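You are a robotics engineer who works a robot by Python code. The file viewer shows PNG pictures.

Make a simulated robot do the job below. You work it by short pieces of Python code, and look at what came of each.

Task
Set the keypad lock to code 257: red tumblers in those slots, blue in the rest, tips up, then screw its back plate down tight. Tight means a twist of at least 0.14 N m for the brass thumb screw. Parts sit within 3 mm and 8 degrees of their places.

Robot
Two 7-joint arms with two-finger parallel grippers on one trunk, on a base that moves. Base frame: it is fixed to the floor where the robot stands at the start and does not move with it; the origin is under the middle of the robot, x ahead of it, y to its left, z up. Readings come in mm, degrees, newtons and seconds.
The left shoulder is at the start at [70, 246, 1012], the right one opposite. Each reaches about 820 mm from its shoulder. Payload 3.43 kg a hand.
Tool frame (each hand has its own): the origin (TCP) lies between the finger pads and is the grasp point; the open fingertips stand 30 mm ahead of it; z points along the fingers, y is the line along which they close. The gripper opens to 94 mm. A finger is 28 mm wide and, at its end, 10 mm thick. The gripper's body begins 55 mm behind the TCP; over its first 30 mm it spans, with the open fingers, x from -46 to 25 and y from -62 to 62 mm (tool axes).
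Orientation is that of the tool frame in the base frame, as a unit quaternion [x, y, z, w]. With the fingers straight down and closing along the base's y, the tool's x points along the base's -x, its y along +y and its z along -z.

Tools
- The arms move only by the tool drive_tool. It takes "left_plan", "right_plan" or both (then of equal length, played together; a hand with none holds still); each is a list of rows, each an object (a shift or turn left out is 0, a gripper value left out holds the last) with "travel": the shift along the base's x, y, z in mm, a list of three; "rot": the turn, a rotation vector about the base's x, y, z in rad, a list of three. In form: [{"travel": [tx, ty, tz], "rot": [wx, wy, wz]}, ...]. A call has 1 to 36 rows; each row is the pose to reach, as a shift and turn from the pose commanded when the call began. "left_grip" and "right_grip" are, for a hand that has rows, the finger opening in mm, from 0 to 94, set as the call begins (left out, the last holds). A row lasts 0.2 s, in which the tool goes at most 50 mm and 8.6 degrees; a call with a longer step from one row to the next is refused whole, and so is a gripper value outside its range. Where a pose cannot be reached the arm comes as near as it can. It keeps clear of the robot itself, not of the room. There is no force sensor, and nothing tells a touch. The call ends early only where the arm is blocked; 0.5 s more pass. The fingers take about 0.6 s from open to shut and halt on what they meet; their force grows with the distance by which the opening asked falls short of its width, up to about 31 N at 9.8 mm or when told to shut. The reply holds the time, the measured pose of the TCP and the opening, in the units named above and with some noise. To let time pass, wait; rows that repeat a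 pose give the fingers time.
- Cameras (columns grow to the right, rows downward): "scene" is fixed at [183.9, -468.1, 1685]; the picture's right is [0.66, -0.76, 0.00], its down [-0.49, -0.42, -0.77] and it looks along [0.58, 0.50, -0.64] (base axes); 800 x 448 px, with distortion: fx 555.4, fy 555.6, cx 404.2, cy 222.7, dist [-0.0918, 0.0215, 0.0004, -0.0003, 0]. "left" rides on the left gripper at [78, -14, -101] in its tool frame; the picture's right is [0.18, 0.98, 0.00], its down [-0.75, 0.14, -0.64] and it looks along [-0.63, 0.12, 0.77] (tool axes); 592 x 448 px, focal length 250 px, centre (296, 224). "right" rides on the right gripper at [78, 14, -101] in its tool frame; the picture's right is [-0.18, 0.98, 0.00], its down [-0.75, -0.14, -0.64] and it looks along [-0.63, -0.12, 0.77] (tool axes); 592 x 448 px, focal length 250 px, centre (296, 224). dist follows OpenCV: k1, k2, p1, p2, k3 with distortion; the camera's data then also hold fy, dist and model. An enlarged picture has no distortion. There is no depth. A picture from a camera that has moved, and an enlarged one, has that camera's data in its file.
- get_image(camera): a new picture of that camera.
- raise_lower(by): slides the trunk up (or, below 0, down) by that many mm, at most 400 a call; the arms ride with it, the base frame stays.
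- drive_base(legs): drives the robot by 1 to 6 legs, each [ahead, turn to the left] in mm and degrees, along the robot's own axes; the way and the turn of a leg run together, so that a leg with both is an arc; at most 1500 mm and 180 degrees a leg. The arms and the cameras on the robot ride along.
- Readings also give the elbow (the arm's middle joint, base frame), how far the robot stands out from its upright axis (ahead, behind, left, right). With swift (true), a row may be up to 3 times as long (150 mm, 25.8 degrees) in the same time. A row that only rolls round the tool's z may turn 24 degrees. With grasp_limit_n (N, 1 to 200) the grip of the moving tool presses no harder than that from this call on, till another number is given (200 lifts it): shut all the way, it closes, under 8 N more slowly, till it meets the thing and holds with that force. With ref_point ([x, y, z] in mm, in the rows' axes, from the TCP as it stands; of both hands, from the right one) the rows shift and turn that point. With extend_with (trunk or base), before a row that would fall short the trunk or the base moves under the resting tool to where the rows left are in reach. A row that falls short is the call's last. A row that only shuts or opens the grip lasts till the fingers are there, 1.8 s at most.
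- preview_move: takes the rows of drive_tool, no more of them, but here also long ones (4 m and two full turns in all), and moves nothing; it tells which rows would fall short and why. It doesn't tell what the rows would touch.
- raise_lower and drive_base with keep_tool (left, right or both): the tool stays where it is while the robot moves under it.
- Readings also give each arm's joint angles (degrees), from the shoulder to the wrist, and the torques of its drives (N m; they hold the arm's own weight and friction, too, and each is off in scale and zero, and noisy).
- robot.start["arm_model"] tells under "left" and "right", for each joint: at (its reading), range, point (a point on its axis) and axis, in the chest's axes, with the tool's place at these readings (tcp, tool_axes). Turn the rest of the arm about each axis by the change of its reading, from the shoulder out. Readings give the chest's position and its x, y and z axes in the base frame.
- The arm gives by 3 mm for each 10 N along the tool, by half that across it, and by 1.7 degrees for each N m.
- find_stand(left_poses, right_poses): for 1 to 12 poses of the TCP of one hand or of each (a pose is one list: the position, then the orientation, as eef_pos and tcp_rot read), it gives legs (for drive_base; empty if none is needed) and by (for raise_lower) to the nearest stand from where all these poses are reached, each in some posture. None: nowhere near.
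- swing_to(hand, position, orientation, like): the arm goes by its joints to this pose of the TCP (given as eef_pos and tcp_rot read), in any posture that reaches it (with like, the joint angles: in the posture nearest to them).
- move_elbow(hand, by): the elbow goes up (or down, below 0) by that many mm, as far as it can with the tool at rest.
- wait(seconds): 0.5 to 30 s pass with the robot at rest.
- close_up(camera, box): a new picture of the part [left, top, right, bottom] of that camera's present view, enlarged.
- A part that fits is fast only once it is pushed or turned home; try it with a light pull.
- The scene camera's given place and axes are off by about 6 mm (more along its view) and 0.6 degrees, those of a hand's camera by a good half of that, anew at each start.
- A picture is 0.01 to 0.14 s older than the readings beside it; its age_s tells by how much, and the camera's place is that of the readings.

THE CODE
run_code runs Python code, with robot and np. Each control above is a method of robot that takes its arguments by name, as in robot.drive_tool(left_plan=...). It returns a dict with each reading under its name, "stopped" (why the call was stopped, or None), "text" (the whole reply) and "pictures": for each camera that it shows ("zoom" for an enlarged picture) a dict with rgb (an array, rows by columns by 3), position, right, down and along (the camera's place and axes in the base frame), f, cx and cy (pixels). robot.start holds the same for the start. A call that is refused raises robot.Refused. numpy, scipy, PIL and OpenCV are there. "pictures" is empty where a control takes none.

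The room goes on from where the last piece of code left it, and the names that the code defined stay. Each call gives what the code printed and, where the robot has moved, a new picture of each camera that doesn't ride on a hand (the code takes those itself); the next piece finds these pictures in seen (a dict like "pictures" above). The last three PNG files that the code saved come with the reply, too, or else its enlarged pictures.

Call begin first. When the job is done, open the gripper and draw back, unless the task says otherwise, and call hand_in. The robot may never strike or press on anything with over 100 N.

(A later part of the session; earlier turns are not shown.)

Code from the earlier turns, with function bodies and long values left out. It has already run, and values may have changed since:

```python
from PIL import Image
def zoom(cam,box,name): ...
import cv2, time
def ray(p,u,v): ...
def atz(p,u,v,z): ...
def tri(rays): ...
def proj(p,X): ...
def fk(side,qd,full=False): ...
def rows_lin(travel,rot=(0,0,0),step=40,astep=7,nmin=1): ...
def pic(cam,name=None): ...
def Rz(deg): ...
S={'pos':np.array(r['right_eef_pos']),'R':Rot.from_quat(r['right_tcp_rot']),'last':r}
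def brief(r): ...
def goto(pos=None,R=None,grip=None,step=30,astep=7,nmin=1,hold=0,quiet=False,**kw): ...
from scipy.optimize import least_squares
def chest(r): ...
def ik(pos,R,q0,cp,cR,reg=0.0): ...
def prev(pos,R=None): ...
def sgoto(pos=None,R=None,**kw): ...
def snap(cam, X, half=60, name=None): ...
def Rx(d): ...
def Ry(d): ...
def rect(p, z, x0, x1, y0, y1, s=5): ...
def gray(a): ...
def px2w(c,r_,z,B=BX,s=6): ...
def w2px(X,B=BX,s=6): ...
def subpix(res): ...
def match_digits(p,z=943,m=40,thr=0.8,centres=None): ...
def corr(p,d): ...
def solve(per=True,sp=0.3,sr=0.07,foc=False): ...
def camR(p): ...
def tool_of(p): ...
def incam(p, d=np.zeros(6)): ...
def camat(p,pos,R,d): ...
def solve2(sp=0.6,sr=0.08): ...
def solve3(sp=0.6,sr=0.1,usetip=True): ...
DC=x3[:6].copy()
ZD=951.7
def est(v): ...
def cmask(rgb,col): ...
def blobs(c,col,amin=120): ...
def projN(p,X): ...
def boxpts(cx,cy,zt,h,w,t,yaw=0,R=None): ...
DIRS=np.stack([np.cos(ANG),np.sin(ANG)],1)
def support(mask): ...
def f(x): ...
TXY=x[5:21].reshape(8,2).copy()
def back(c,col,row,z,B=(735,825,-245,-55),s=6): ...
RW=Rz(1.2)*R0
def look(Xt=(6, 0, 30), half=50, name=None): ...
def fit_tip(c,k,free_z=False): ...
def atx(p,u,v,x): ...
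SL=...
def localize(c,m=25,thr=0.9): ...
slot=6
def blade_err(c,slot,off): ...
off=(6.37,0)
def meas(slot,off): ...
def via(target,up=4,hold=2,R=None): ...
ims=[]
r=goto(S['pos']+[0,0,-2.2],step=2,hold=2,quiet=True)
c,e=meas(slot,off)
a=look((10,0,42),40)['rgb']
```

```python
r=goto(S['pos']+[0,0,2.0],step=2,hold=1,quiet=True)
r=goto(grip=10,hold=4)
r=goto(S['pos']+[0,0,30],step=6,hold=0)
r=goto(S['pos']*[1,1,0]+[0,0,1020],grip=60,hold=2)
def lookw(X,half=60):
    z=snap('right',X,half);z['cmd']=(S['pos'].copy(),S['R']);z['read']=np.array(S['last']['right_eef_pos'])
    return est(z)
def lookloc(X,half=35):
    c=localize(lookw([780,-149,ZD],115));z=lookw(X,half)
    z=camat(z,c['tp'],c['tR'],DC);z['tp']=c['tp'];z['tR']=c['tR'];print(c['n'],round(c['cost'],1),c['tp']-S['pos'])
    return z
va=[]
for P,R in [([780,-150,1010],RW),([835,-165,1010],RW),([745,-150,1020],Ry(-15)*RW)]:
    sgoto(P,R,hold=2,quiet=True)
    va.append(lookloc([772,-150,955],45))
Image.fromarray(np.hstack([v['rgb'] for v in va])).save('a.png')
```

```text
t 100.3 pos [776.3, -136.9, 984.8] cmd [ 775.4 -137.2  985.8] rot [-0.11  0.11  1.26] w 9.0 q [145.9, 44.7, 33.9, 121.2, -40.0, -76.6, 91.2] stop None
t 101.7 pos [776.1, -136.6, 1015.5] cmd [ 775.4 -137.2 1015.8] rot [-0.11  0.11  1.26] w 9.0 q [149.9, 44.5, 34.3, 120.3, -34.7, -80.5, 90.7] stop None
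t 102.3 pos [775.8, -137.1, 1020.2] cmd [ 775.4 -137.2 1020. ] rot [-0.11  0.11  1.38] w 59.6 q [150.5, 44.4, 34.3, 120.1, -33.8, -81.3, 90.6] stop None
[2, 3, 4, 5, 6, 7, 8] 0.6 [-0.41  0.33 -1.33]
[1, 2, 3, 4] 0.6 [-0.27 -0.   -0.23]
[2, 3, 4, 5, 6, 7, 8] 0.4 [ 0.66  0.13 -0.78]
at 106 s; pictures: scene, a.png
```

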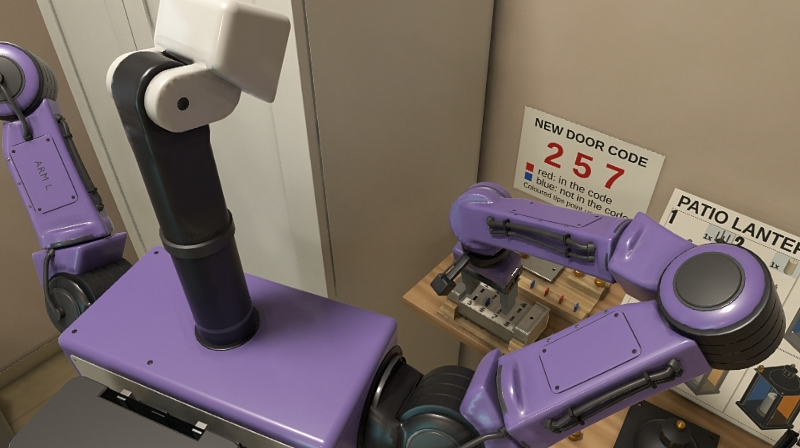

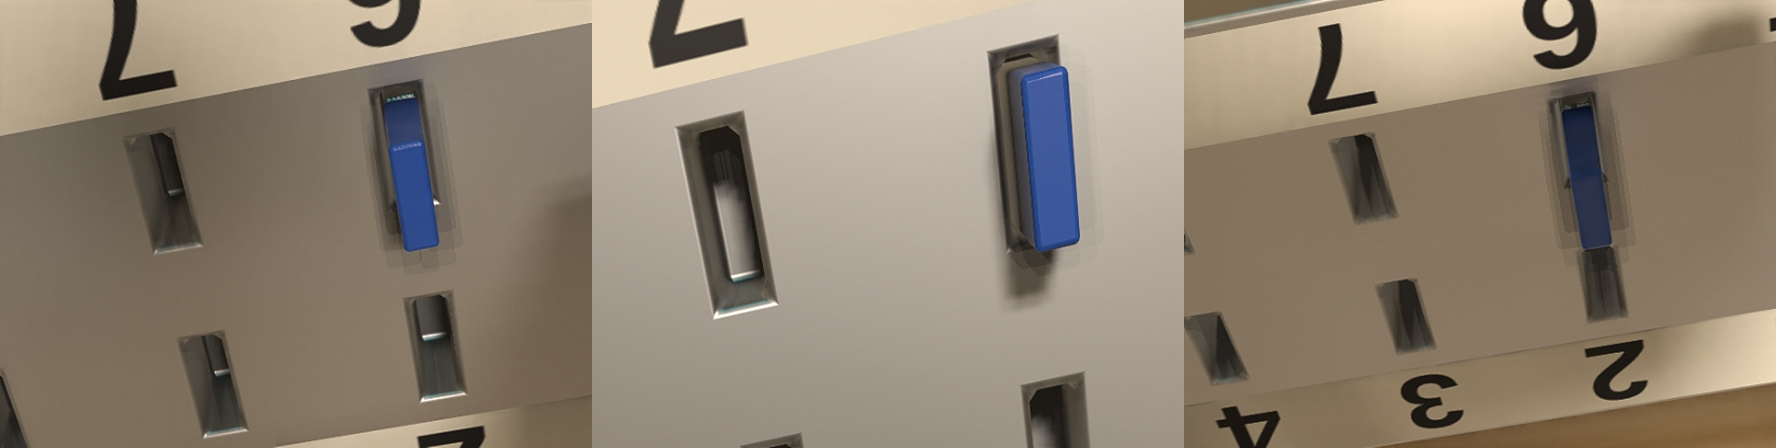

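```python
print('top far edge',tri([ray(va[0],421,250),ray(va[1],1059-592,247),ray(va[2],1597-1184,248)]))
print('top near edge',tri([ray(va[0],406,147),ray(va[1],1046-592,78),ray(va[2],1587-1184,175)]))
print('floor edge 7',tri([ray(va[0],168,193),ray(va[1],731-592,279)]))
print('mouth far edge 7',tri([ray(va[0],178,251),ray(va[1],747-592,312)]))
sgoto([790,-150,1030],RW,hold=2,quiet=True)
vb=[lookloc([782,-216.5,964],40),lookloc([779.5,-82,964],40)]
Image.fromarray(np.hstack([v['rgb'] for v in vb])).save('a.png')
```

```text
top far edge (array([ 774.62, -136.83,  962.84]), [0.06, 0.05, 0.02])
top near edge (array([ 764.22, -136.93,  962.46]), [0.1, 0.03, 0.07])
floor edge 7 (array([ 774.94, -163.72,  938.58]), [0.01, 0.01])
mouth far edge 7 (array([ 776.18, -162.11,  951.05]), [0.07, 0.07])
[2, 3, 4, 5, 6, 7, 8] 1.4 [-0.55 -0.31  0.06]
[2, 3, 4, 5, 6, 7, 8] 1.4 [-0.55 -0.31  0.06]
at 107 s; pictures: scene, a.png
```

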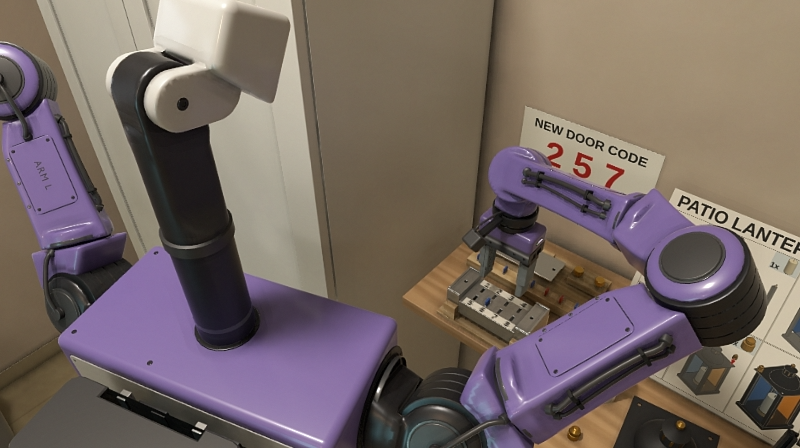

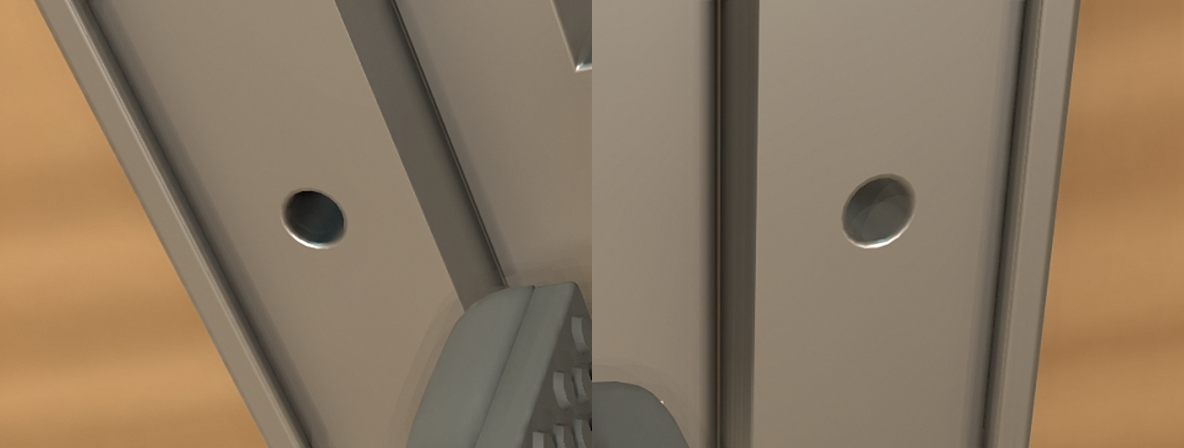

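```python
SL[:,0]+=0.15
def pick(k):
    sgoto([S['pos'][0],S['pos'][1],max(1025,S['pos'][2])],RW,quiet=True)
    sgoto([TXY[k][0]+6,TXY[k][1],1025],RW,grip=18,quiet=True)
    sgoto([TXY[k][0]+6,TXY[k][1],970],RW,step=14,hold=2,quiet=True)
    for it in range(4):
        c=look((6,0,40),50);loc,x,cost=fit_tip(c,k);print('hover',loc,x[2:],round(cost,1))
        assert cost<40 and abs(loc[1])<2.5 and abs(loc[0]-6.2)<2.5
        if abs(loc[1])<0.45 and abs(loc[0]-6.2)<0.8: break
        via(S['pos']+0.85*c['tR'].apply([loc[0]-6.2,loc[1],0])*[1,1,0])
    goto([S['pos'][0],S['pos'][1],955.8],step=5,hold=2,quiet=True)
    for it in range(3):
        c=look((6,0,35),50);loc,x,cost=fit_tip(c,k);print('down',loc,x[2:],round(cost,1))
        assert cost<40 and abs(loc[1])<2
        if abs(loc[1])<0.6 or it==2: break
        via(S['pos']+[0,0.8*loc[1],0])
    r=goto(grip=0,grasp_limit_n=18,hold=5,quiet=True)
    assert 1.8<r['right_grip_width']<4,r['right_grip_width']
    r=goto(S['pos']+[0,0,24],step=4,hold=1,quiet=True)
    c1=look((6,0,35),50);print('held',r['right_grip_width'])
    return (loc[0]-0.2,0),c,c1
def meas(slot,off):
    c=localize(look((25 if slot>4 else 45,0,48),95));e=blade_err(c,slot,off);print('  err',e,'true-cmd',c['tp']-S['pos'],c['n'],round(c['cost'],1))
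    assert len(c['n'])>=2 and c['cost']<15
    return c,e
def hover(slot,off):
    sgoto(S['pos']*[1,1,0]+[0,0,1030],RW,step=25,quiet=True)
    sgoto([SL[slot-1][0]+off[0],SL[slot-1][1],1030],RW,step=30,quiet=True)
    sgoto([SL[slot-1][0]+off[0],SL[slot-1][1],1001.5],RW,step=8,hold=3,quiet=True)
    for it in range(5):
        c,e=meas(slot,off)
        if np.abs(e[:2]).max()<0.35: break
        via(S['pos']+[0.8*e[0],0.8*e[1],0])
    return look((10,0,42),40),e
def insert(slot,off,e):
    ims=[]
    r=goto(S['pos']+[0,0,-(e[2]+3.5)],step=2,hold=2,quiet=True);c,e=meas(slot,off)
    ims.append(look((10,0,42),40)['rgb'])
    assert e[2]<-2.3,'blocked at mouth'
    r=goto(S['pos']+[0,0,-(e[2]+13.3)],step=2,hold=2,quiet=True);c,e=meas(slot,off)
    ims.append(look((10,0,42),40)['rgb'])
    assert e[2]<-11.2,'blocked inside'
    r=goto(grip=10,hold=4,quiet=True)
    r=goto(S['pos']+[0,0,28],step=6,hold=1,quiet=True)
    ims.append(look((10,0,55),60)['rgb'])
    return ims
def tile(ims,n=3,name='a.png'):
    ims=[cv2.resize(i,(592,448)) if i.shape[:2]!=(448,592) else i for i in ims]
    ims=ims+[np.zeros_like(ims[0])]*((-len(ims))%n)
    Image.fromarray(np.vstack([np.hstack(ims[i:i+n]) for i in range(0,len(ims),n)])).save(name)
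slot=7
off,ca,cb=pick(5)
cc,e=hover(slot,off)
tile([ca['rgb'],cb['rgb'],cc['rgb']])
```

```text
hover [ 6.29  1.37 37.42] [ 9.72 10.96  3.09  0.71] 4.7
hover [ 6.84  0.18 37.27] [ 9.71 10.92  3.06  0.97] 4.4
down [ 6.37  0.07 23.2 ] [ 9.78 11.05  2.94  0.33] 7.8
held 2.7
  err [-1.06 -0.68  3.04] true-cmd [ 1.07  0.84 -0.06] [1, 6, 7, 8] 0.6
  err [-0.04  0.49  2.45] true-cmd [ 0.87  0.16 -0.65] [6, 7, 8] 0.2
  err [-0.21  0.44  2.87] true-cmd [ 1.06 -0.18 -0.22] [6, 7, 8] 0.1
  err [ 0.33 -0.57  2.81] true-cmd [ 0.69  0.42 -0.28] [6, 7, 8] 0.1
  err [0.12 0.25 3.22] true-cmd [0.62 0.17 0.13] [6, 7, 8] 0.2
at 126 s; pictures: scene, a.png
```

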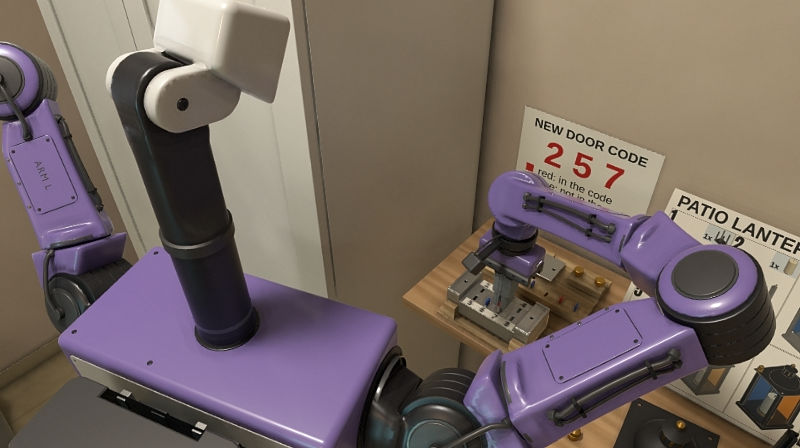

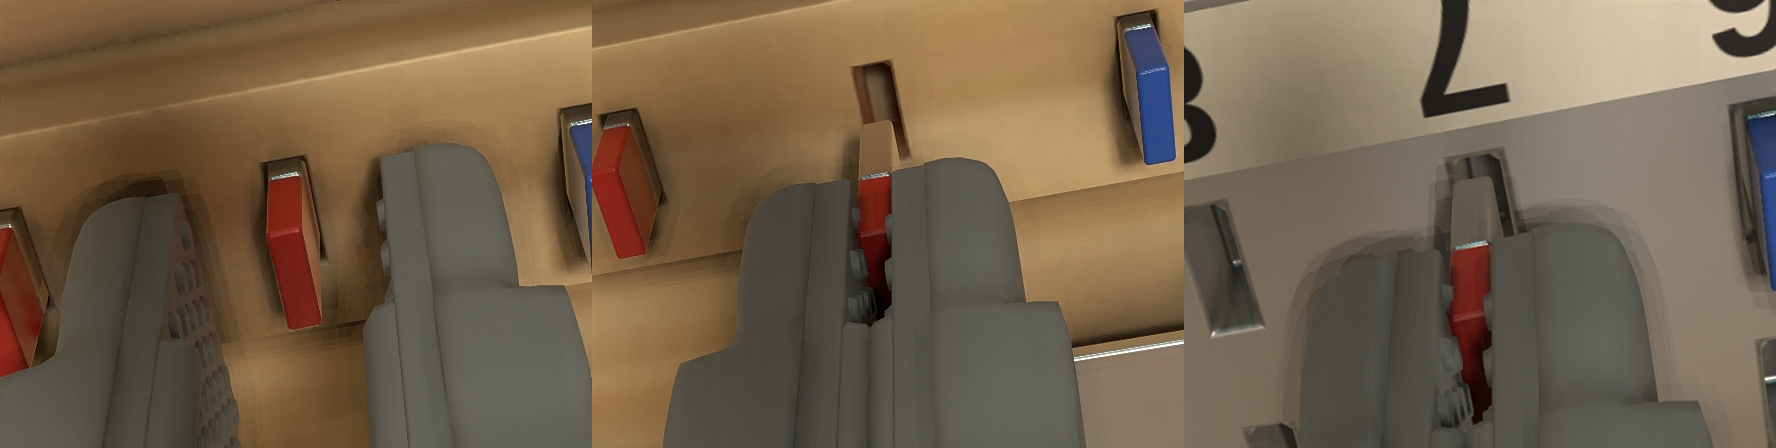

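```python
ims=insert(slot,off,e)
slot=5
off,ca,cb=pick(1)
cc,e=hover(slot,off)
tile(ims+[ca['rgb'],cb['rgb'],cc['rgb']])
```

```text
err [ 0.07  0.01 -3.45] true-cmd [0.73 0.29 0.17] [6, 7, 8] 0.2
  err [ -0.06  -0.33 -13.34] true-cmd [0.84 0.68 0.13] [6, 7, 8] 0.7
hover [ 6.21 -1.2  37.26] [ 9.76 10.99  2.95  0.54] 4.8
hover [ 5.92 -0.35 37.52] [ 9.74 11.    2.99  0.66] 4.9
down [ 6.54 -0.2  23.07] [8.19 9.8  2.26 6.89] 40.1
Traceback (most recent call last):
  File "code40", line 3, in <module>
    off,ca,cb=pick(1)
              ~~~~^^^
  File "code39", line 14, in pick
    assert cost<40 and abs(loc[1])<2
           ^^^^^^^^^^^^^^^^^^^^^^^^^
AssertionError
at 137 s; pictures: scene, 328_zoom.png, 330_zoom.png, 332_zoom.png
```

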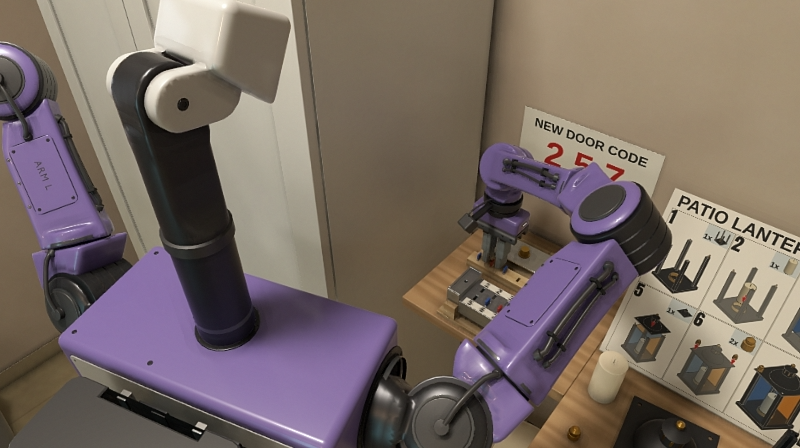

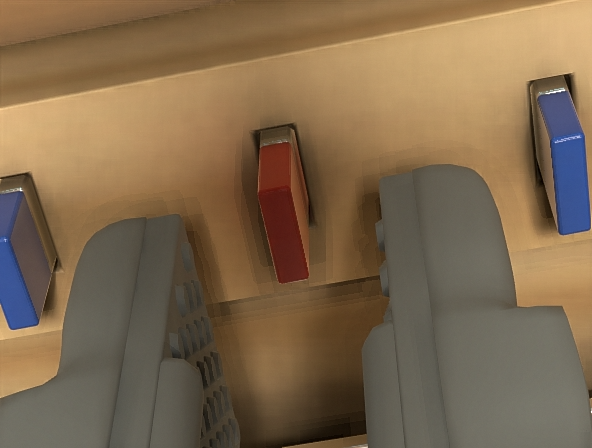

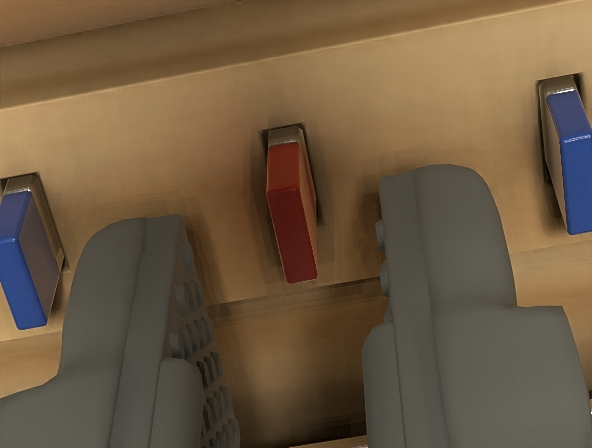

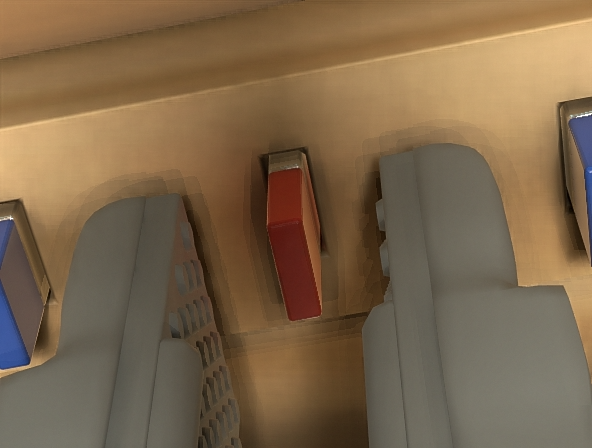

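```python
c=look((6,0,35),50)
a=c['rgb'].astype(int)
for uv in [(300,290),(285,195),(310,230),(255,200),(320,280),(250,240)]: print(uv,a[uv[1],uv[0]])
m0=cmask(c['rgb'],'r')
def cmask(rgb,col):
    a=cv2.GaussianBlur(rgb,(0,0),0.8).astype(float);R,G,B=a[...,0],a[...,1],a[...,2]
    return (B>R*0.95)&(B>G*1.08)&(B>25) if col=='b' else (R>2.4*G)&(R>35)
m1=cmask(c['rgb'],'r')
print(fit_tip(c,1))
tile(ims+[c['rgb'],np.dstack([m0*255]*3).astype(np.uint8),np.dstack([m1*255]*3).astype(np.uint8)])
```

```text
(300, 290) [83 28 20]
(285, 195) [93 30 14]
(310, 230) [119  70  39]
(255, 200) [51 30 15]
(320, 280) [123  78  50]
(250, 240) [73 45 24]
(array([ 7.41,  0.26, 23.07]), array([883.18, -71.97,   9.75,  10.92,   2.97,   0.88]), np.float64(4.205591219287774))
at 137 s; pictures: a.png
```

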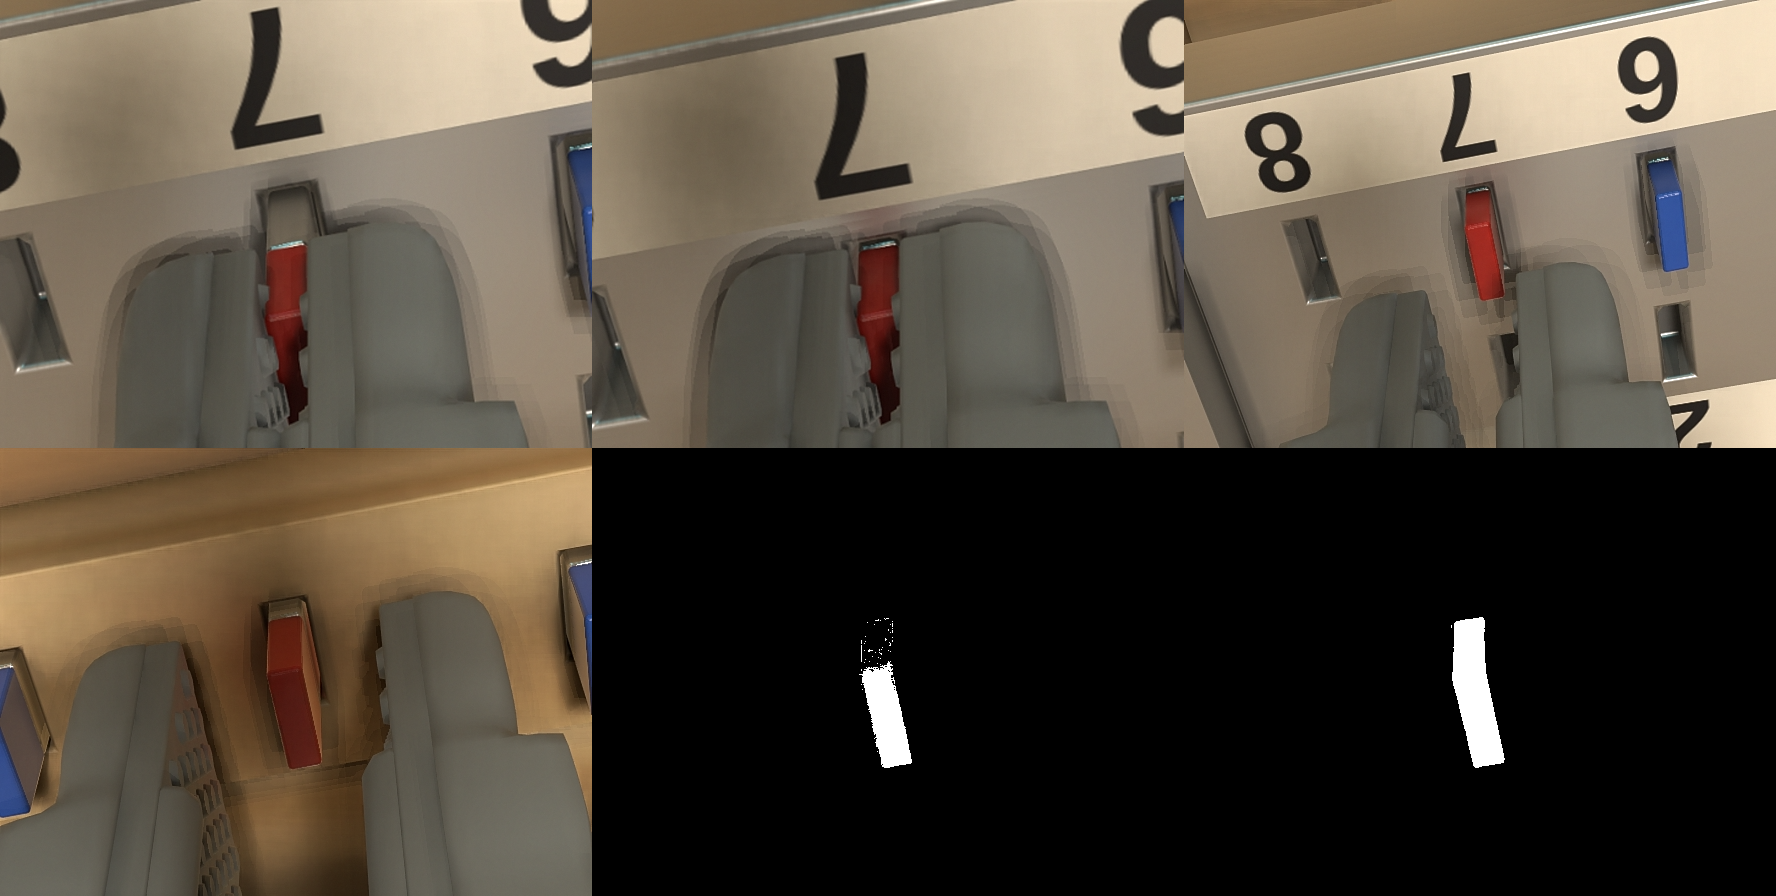

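```python
loc,x,cost=fit_tip(c,1)
r=goto(grip=0,grasp_limit_n=18,hold=5)
r=goto(S['pos']+[0,0,24],step=4,hold=1,quiet=True)
cb=look((6,0,35),50);off=(loc[0]-0.2,0)
slot=5
cc,e=hover(slot,off)
tile([cb['rgb'],cc['rgb']],2)
```

```text
t 138.9 pos [889.6, -72.6, 954.8] cmd [890.2 -73.  955.8] rot [0.   0.   1.15] w 2.6 q [124.1, 29.7, 42.8, 88.6, -35.0, -77.9, 79.9] stop None
  err [-0.03 -0.29  4.4 ] true-cmd [0.   0.36 1.3 ] [5, 6, 7] 1.3
at 145 s; pictures: scene, a.png
```

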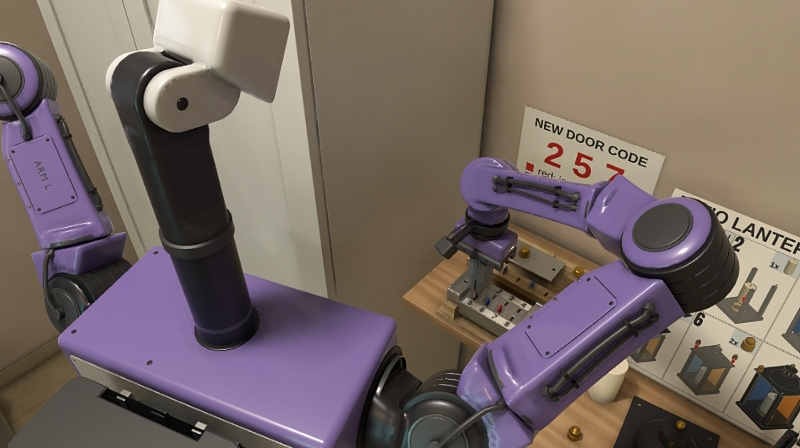

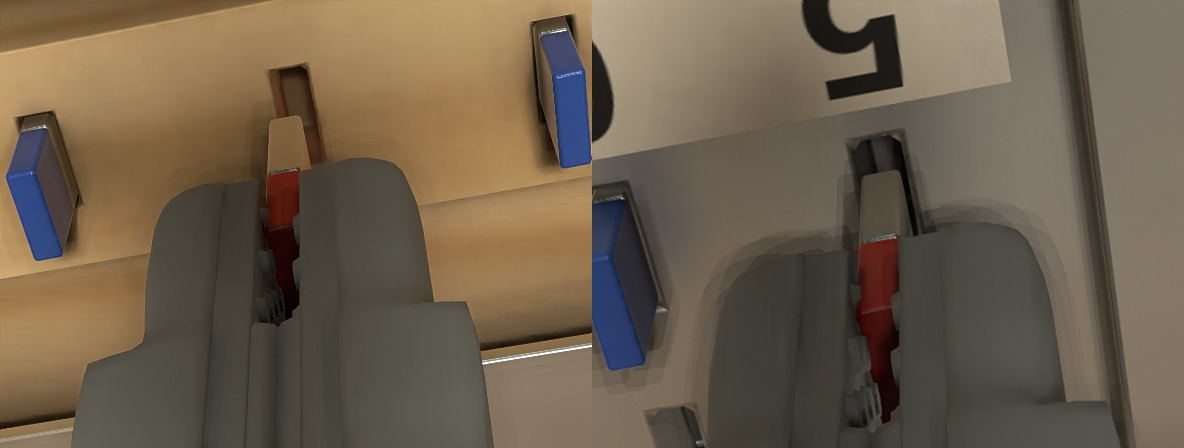

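```python
ims=insert(slot,off,e)
tile(ims)
slot=8
off,ca,cb=pick(7)
cc,e=hover(slot,off)
tile(ims+[ca['rgb'],cb['rgb'],cc['rgb']])
```

```text
err [ 0.34 -0.18 -4.23] true-cmd [-0.12  0.36  0.53] [5, 6, 7] 0.2
  err [  0.35  -0.53 -12.37] true-cmd [-0.21  0.65  1.48] [5, 6, 7] 0.1
hover [ 7.    0.57 37.36] [ 9.71 11.09  3.18  1.03] 4.6
hover [ 5.79  0.11 38.15] [ 9.72 11.04  3.13  1.05] 4.5
down [ 6.18 -0.03 23.23] [ 9.74 11.12  3.14  0.92] 5.5
held 2.6
  err [0.13 0.36 3.35] true-cmd [ 0.04 -0.32  0.23] [7, 8] 0.0
  err [ 0.59 -0.55  3.33] true-cmd [-0.63  0.37  0.22] [7, 8] 0.6
  err [-0.32  0.09  2.87] true-cmd [-0.17  0.13 -0.24] [7, 8] 0.1
at 167 s; pictures: scene, a.png
```

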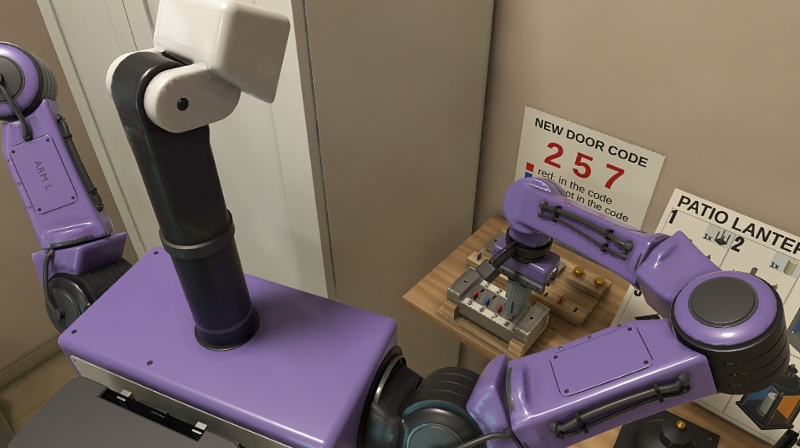

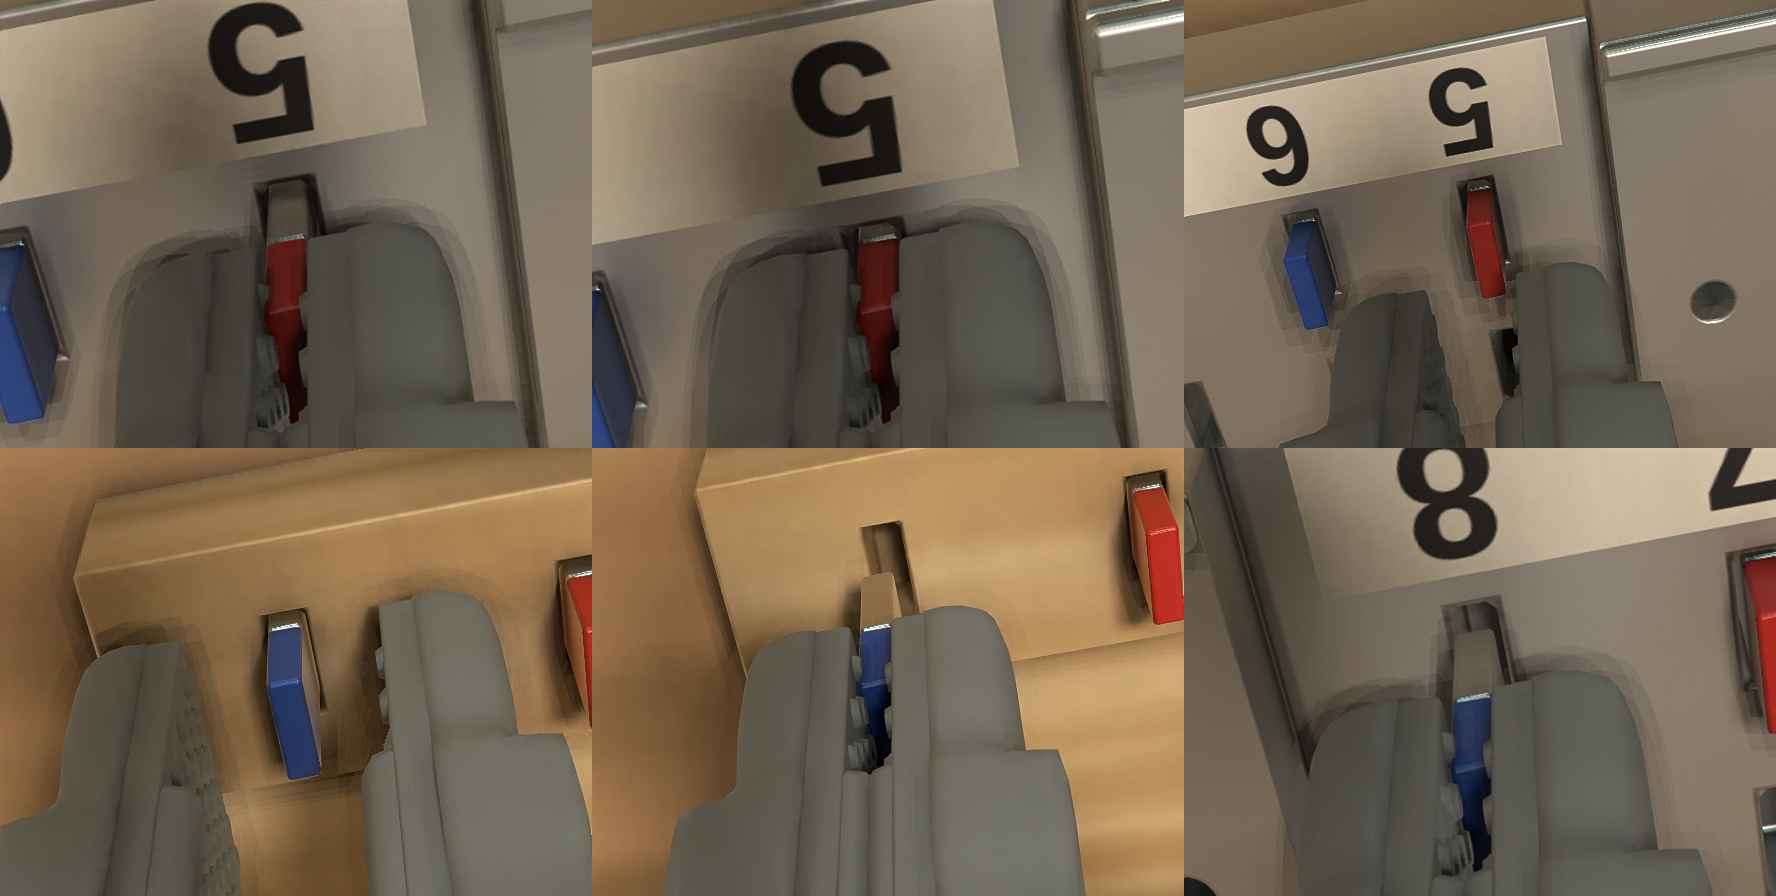

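```python
ims=insert(slot,off,e)
def tops(slots,cols):
    vs=[]
    for P,R in [([785,-158,1020],RW),([835,-165,1015],RW),([750,-158,1025],Ry(-15)*RW)]:
        sgoto(P,R,grip=94,hold=3,quiet=True)
        c=localize(lookw([780,-149,ZD],115))
        zz=[]
        for X in [[780,-124,957],[780,-174,957]]:
            z=lookw(X,55);z=camat(z,c['tp'],c['tR'],DC);zz.append(z)
        vs.append(zz)
    out={}
    for s_,col in zip(slots,cols):
        ob=[]
        for zz in vs:
            c=zz[0 if (s_-1)%4<2 else 1];u0=proj(c,np.r_[SL[s_-1],958]);bl=blobs(c,col,300)
            if not bl: continue
            cen,m=min(bl,key=lambda b:np.linalg.norm(b[0]-u0));v,u=np.nonzero(m)
            if np.linalg.norm(cen-u0)<25 and v.min()>0 and v.max()<447: ob.append((c,support(m)))
        def f(x):
            return np.concatenate([((projN(c,boxpts(x[0],x[1],x[2],9.75,11,3,1.2))@DIRS.T).max(0)-su)/2 for c,su in ob])
        so=least_squares(f,[*SL[s_-1],963],loss='soft_l1');out[s_]=so.x
        print(s_,col,'dxy',so.x[:2]-SL[s_-1],'top',round(so.x[2],2),len(ob),round(so.cost,1))
    return vs
sgoto(S['pos']*[1,1,0]+[0,0,1025],quiet=True)
vs=tops([5,6,7,8],'rbrb')
tile(ims+[vs[0][0]['rgb'],vs[0][1]['rgb'],vs[2][0]['rgb']])
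```

```text
err [-0.26 -0.21 -2.84] true-cmd [-0.19  0.38  0.42] [7, 8] 0.3
  err [ -0.38  -0.29 -13.03] true-cmd [-0.09  0.68  0.69] [7, 8] 0.4
5 r dxy [0.11 0.46] top 962.25 2 12.3
6 b dxy [0.15 0.38] top 962.1 3 28.8
7 r dxy [-0.31  0.17] top 962.02 2 7.0
8 b dxy [0.31 0.12] top 962.18 3 32.6
at 177 s; pictures: scene, a.png
```

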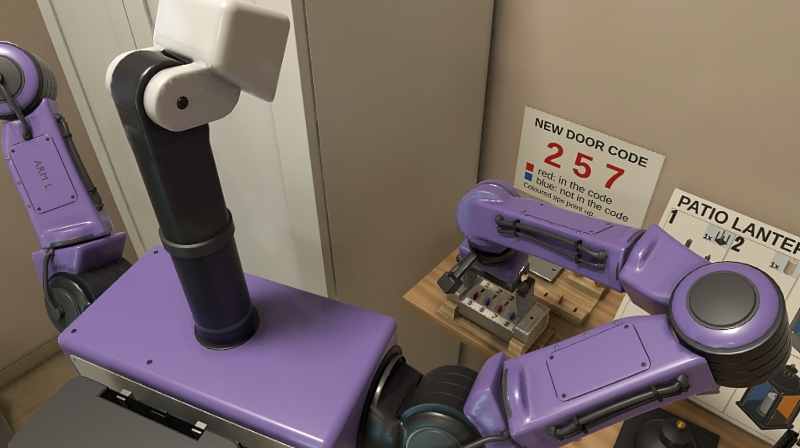

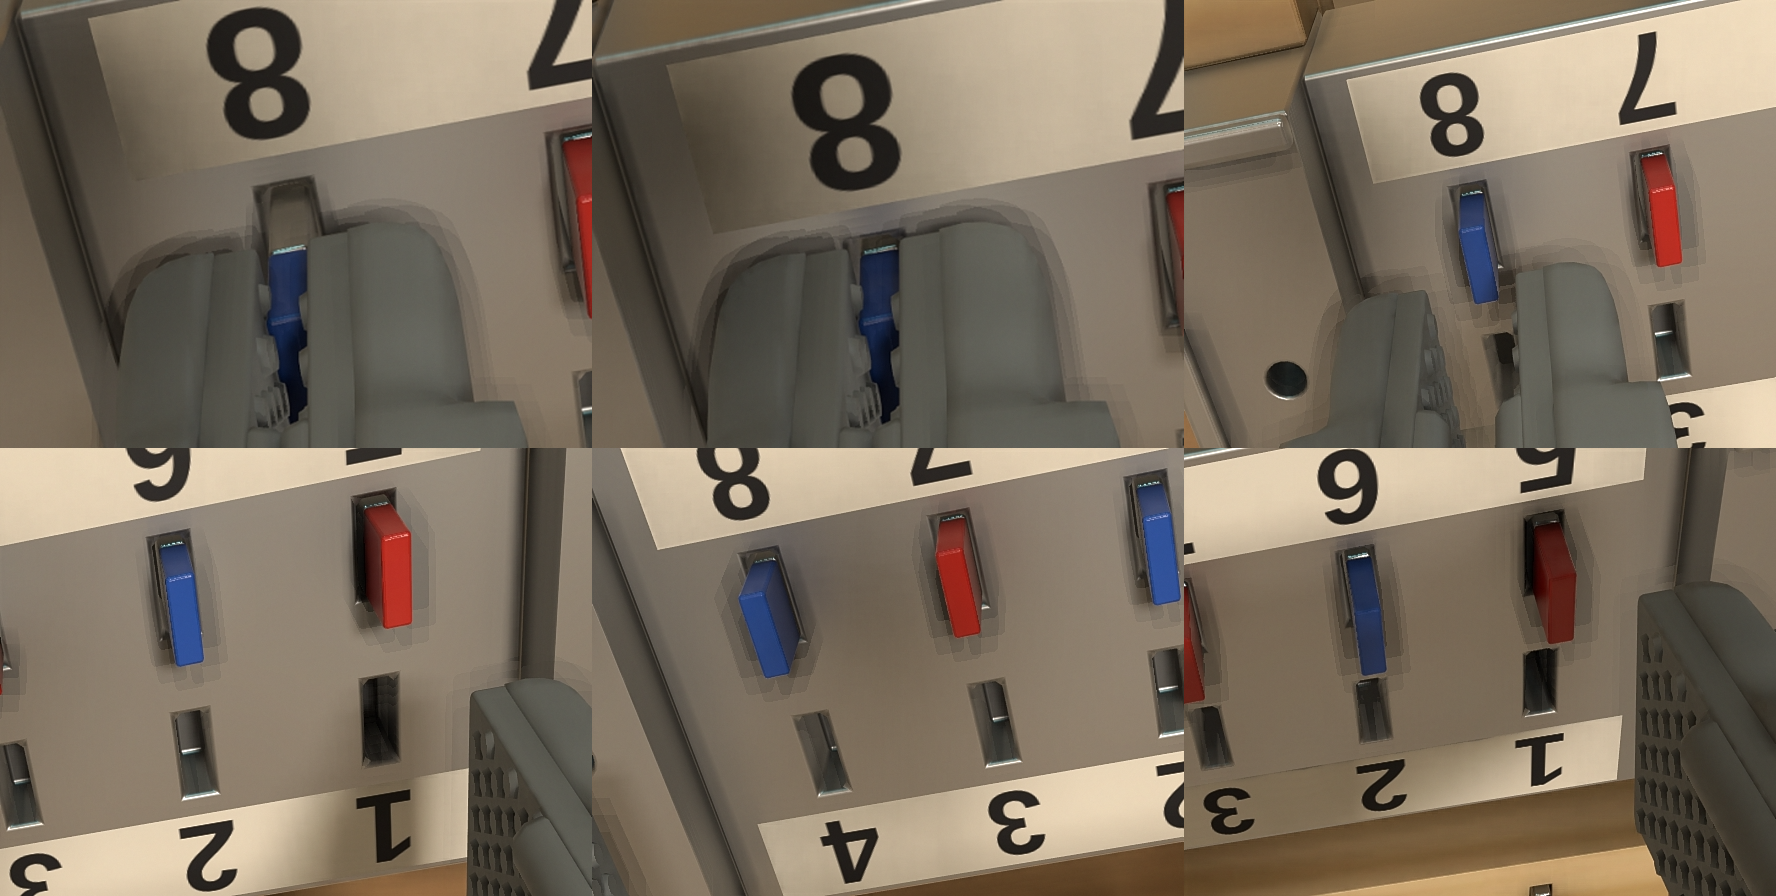

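```python
slot=2
off,ca,cb=pick(6)
cc,e=hover(slot,off)
tile([ca['rgb'],cb['rgb'],cc['rgb']])
```

```text
hover [ 6.46 -0.14 36.57] [ 9.72 10.9   3.03  1.14] 4.1
down [ 6.92  0.28 23.22] [ 9.74 11.04  3.03  0.91] 4.6
held 2.6
  err [ 0.51 -0.55  4.17] true-cmd [-0.58  0.69  1.08] [5, 6, 7] 0.1
  err [-0.64  0.1   3.73] true-cmd [0.15 0.5  0.64] [5, 6, 7] 0.2
  err [0.07 0.49 3.35] true-cmd [-0.06  0.03  0.26] [5, 6, 7] 0.4
  err [-1.01 -0.68  2.94] true-cmd [ 0.93  0.86 -0.14] [5, 6, 7] 0.4
  err [-0.14  0.06  3.54] true-cmd [0.95 0.65 0.45] [5, 6, 7] 0.5
at 196 s; pictures: scene, a.png
```

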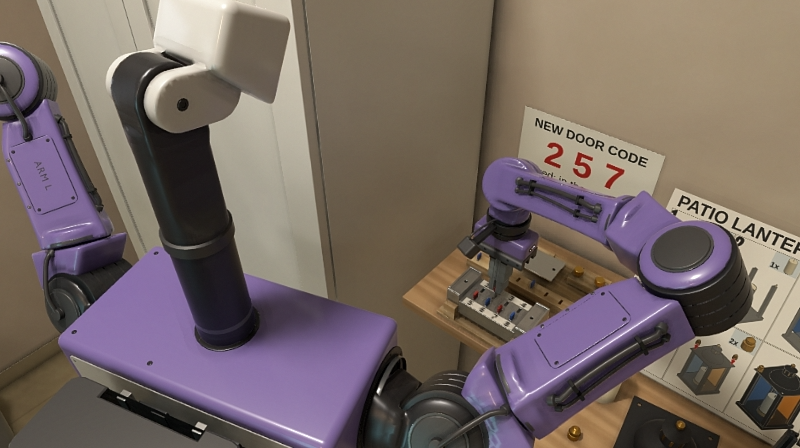

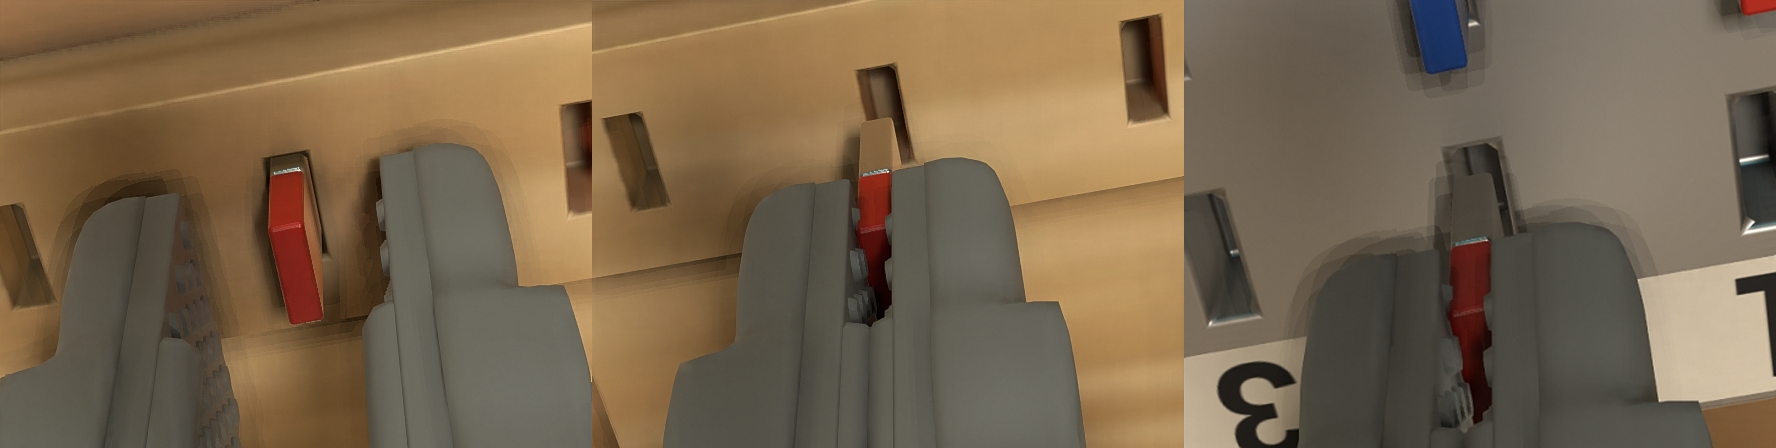

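```python
ims=insert(slot,off,e)
tile(ims)
slot=1
off,ca,cb=pick(0)
cc,e=hover(slot,off)
tile(ims+[ca['rgb'],cb['rgb'],cc['rgb']])
```

```text
err [ 0.13 -0.03 -3.64] true-cmd [0.68 0.74 0.31] [5, 6, 7] 0.1
  err [  0.56   0.1  -12.73] true-cmd [0.18 0.56 0.89] [5, 6, 7] 0.3
hover [ 6.68 -0.72 36.74] [ 9.73 10.97  3.    1.04] 4.5
hover [ 6.47  0.11 37.7 ] [ 9.72 11.01  3.02  1.11] 4.4
down [ 6.58 -0.49 23.03] [ 9.76 10.97  2.99  0.9 ] 5.0
held 2.7
  err [-0.32 -0.47  3.27] true-cmd [0.28 0.65 0.18] [5, 6] 0.2
  err [-0.46  0.29  3.11] true-cmd [0.57 0.32 0.03] [5, 6] 0.2
  err [ 0.72 -0.19  3.1 ] true-cmd [-0.19  0.49  0.01] [5, 6] 0.3
  err [ 0.44 -0.27  2.8 ] true-cmd [-0.48  0.72 -0.29] [5, 6] 0.2
  err [-0.42 -0.16  3.04] true-cmd [-0.01  0.95 -0.04] [5, 6] 0.3
at 222 s; pictures: scene, a.png
```

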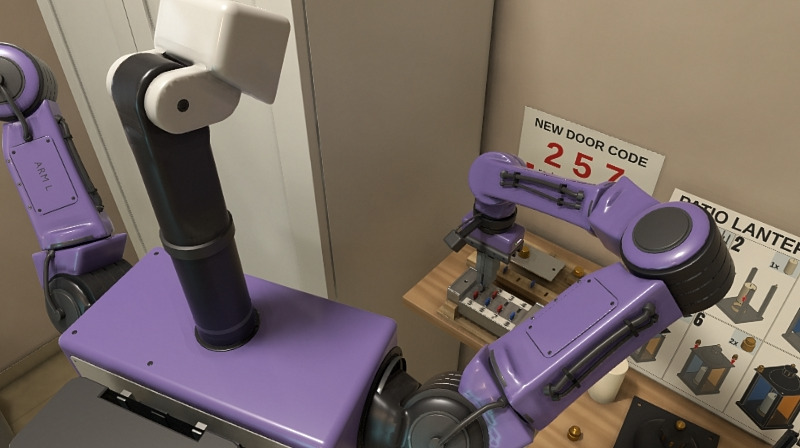

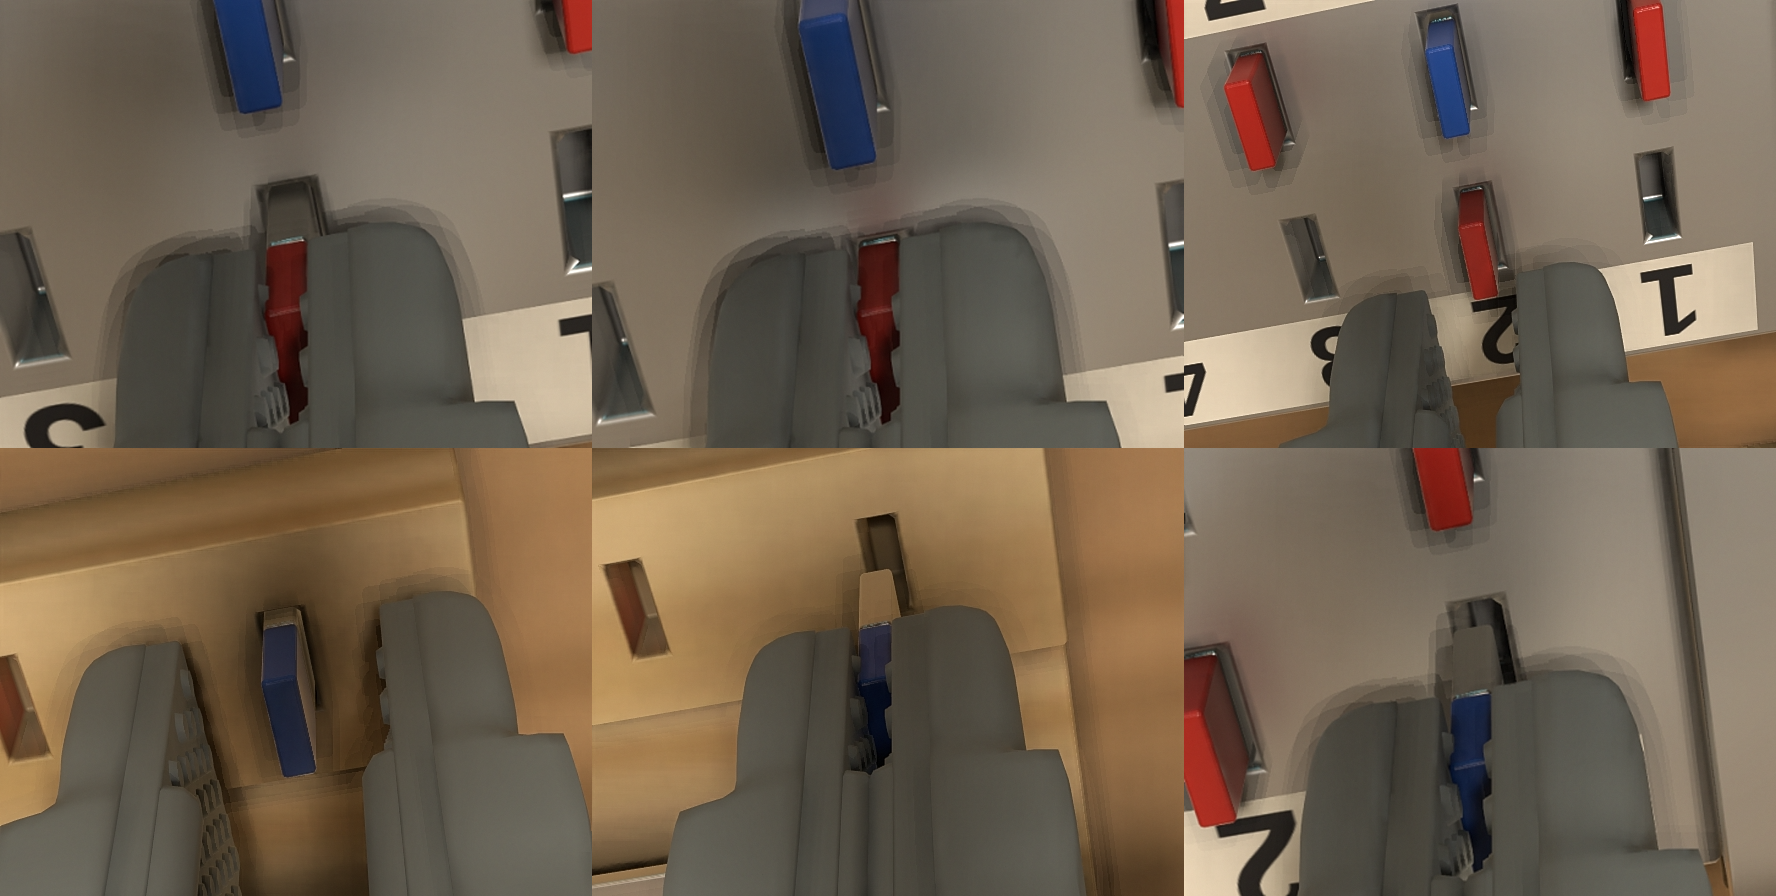

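```python
def settle(slot,off,tol=0.45):
    for it in range(8):
        c,e=meas(slot,off)
        if np.abs(e[:2]).max()<tol: return e
        via(S['pos']+[0.6*e[0],0.6*e[1],0])
    raise RuntimeError('not settled')
def hover(slot,off):
    sgoto(S['pos']*[1,1,0]+[0,0,1030],RW,step=25,quiet=True)
    sgoto([SL[slot-1][0]+off[0],SL[slot-1][1]-0.4,1030],RW,step=30,quiet=True)
    sgoto([SL[slot-1][0]+off[0],SL[slot-1][1]-0.4,1001.5],RW,step=8,hold=3,quiet=True)
    e=settle(slot,off)
    return look((10,0,42),40),e
e=settle(slot,off)
ims=insert(slot,off,e)
tile(ims)
slot=3
off,ca,cb=pick(2)
cc,e=hover(slot,off)
tile(ims+[ca['rgb'],cb['rgb'],cc['rgb']])
```

```text
err [0.15 0.19 3.24] true-cmd [-0.25  0.69  0.16] [5, 6, 7] 0.3
  err [-0.2   0.22 -3.13] true-cmd [0.19 0.51 0.52] [5, 6] 0.3
  err [ -0.18   0.11 -12.99] true-cmd [0.1  0.77 0.84] [5, 6] 0.3
hover [ 6.76 -0.18 37.67] [ 9.73 11.    3.05  0.96] 4.3
down [ 7.45 -0.62 22.16] [ 9.75 10.96  3.    0.94] 4.9
down [ 7.22  0.13 23.03] [ 9.76 11.03  3.03  0.92] 5.3
held 3.0
  err [-0.19  0.71  3.67] true-cmd [ 0.06 -0.16  0.59] [6, 7, 8] 0.2
  err [-0.74 -1.02  3.19] true-cmd [0.68 1.19 0.12] [6, 7, 8] 0.4
  err [ 0.01 -0.62  3.24] true-cmd [0.41 1.43 0.16] [6, 7, 8] 0.7
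  err [-0.59 -0.03  3.96] true-cmd [0.97 1.17 0.88] [6, 7, 8] 0.9
  err [0.35 0.44 3.53] true-cmd [0.41 0.71 0.45] [6, 7, 8] 0.3
at 247 s; pictures: scene, a.png
```

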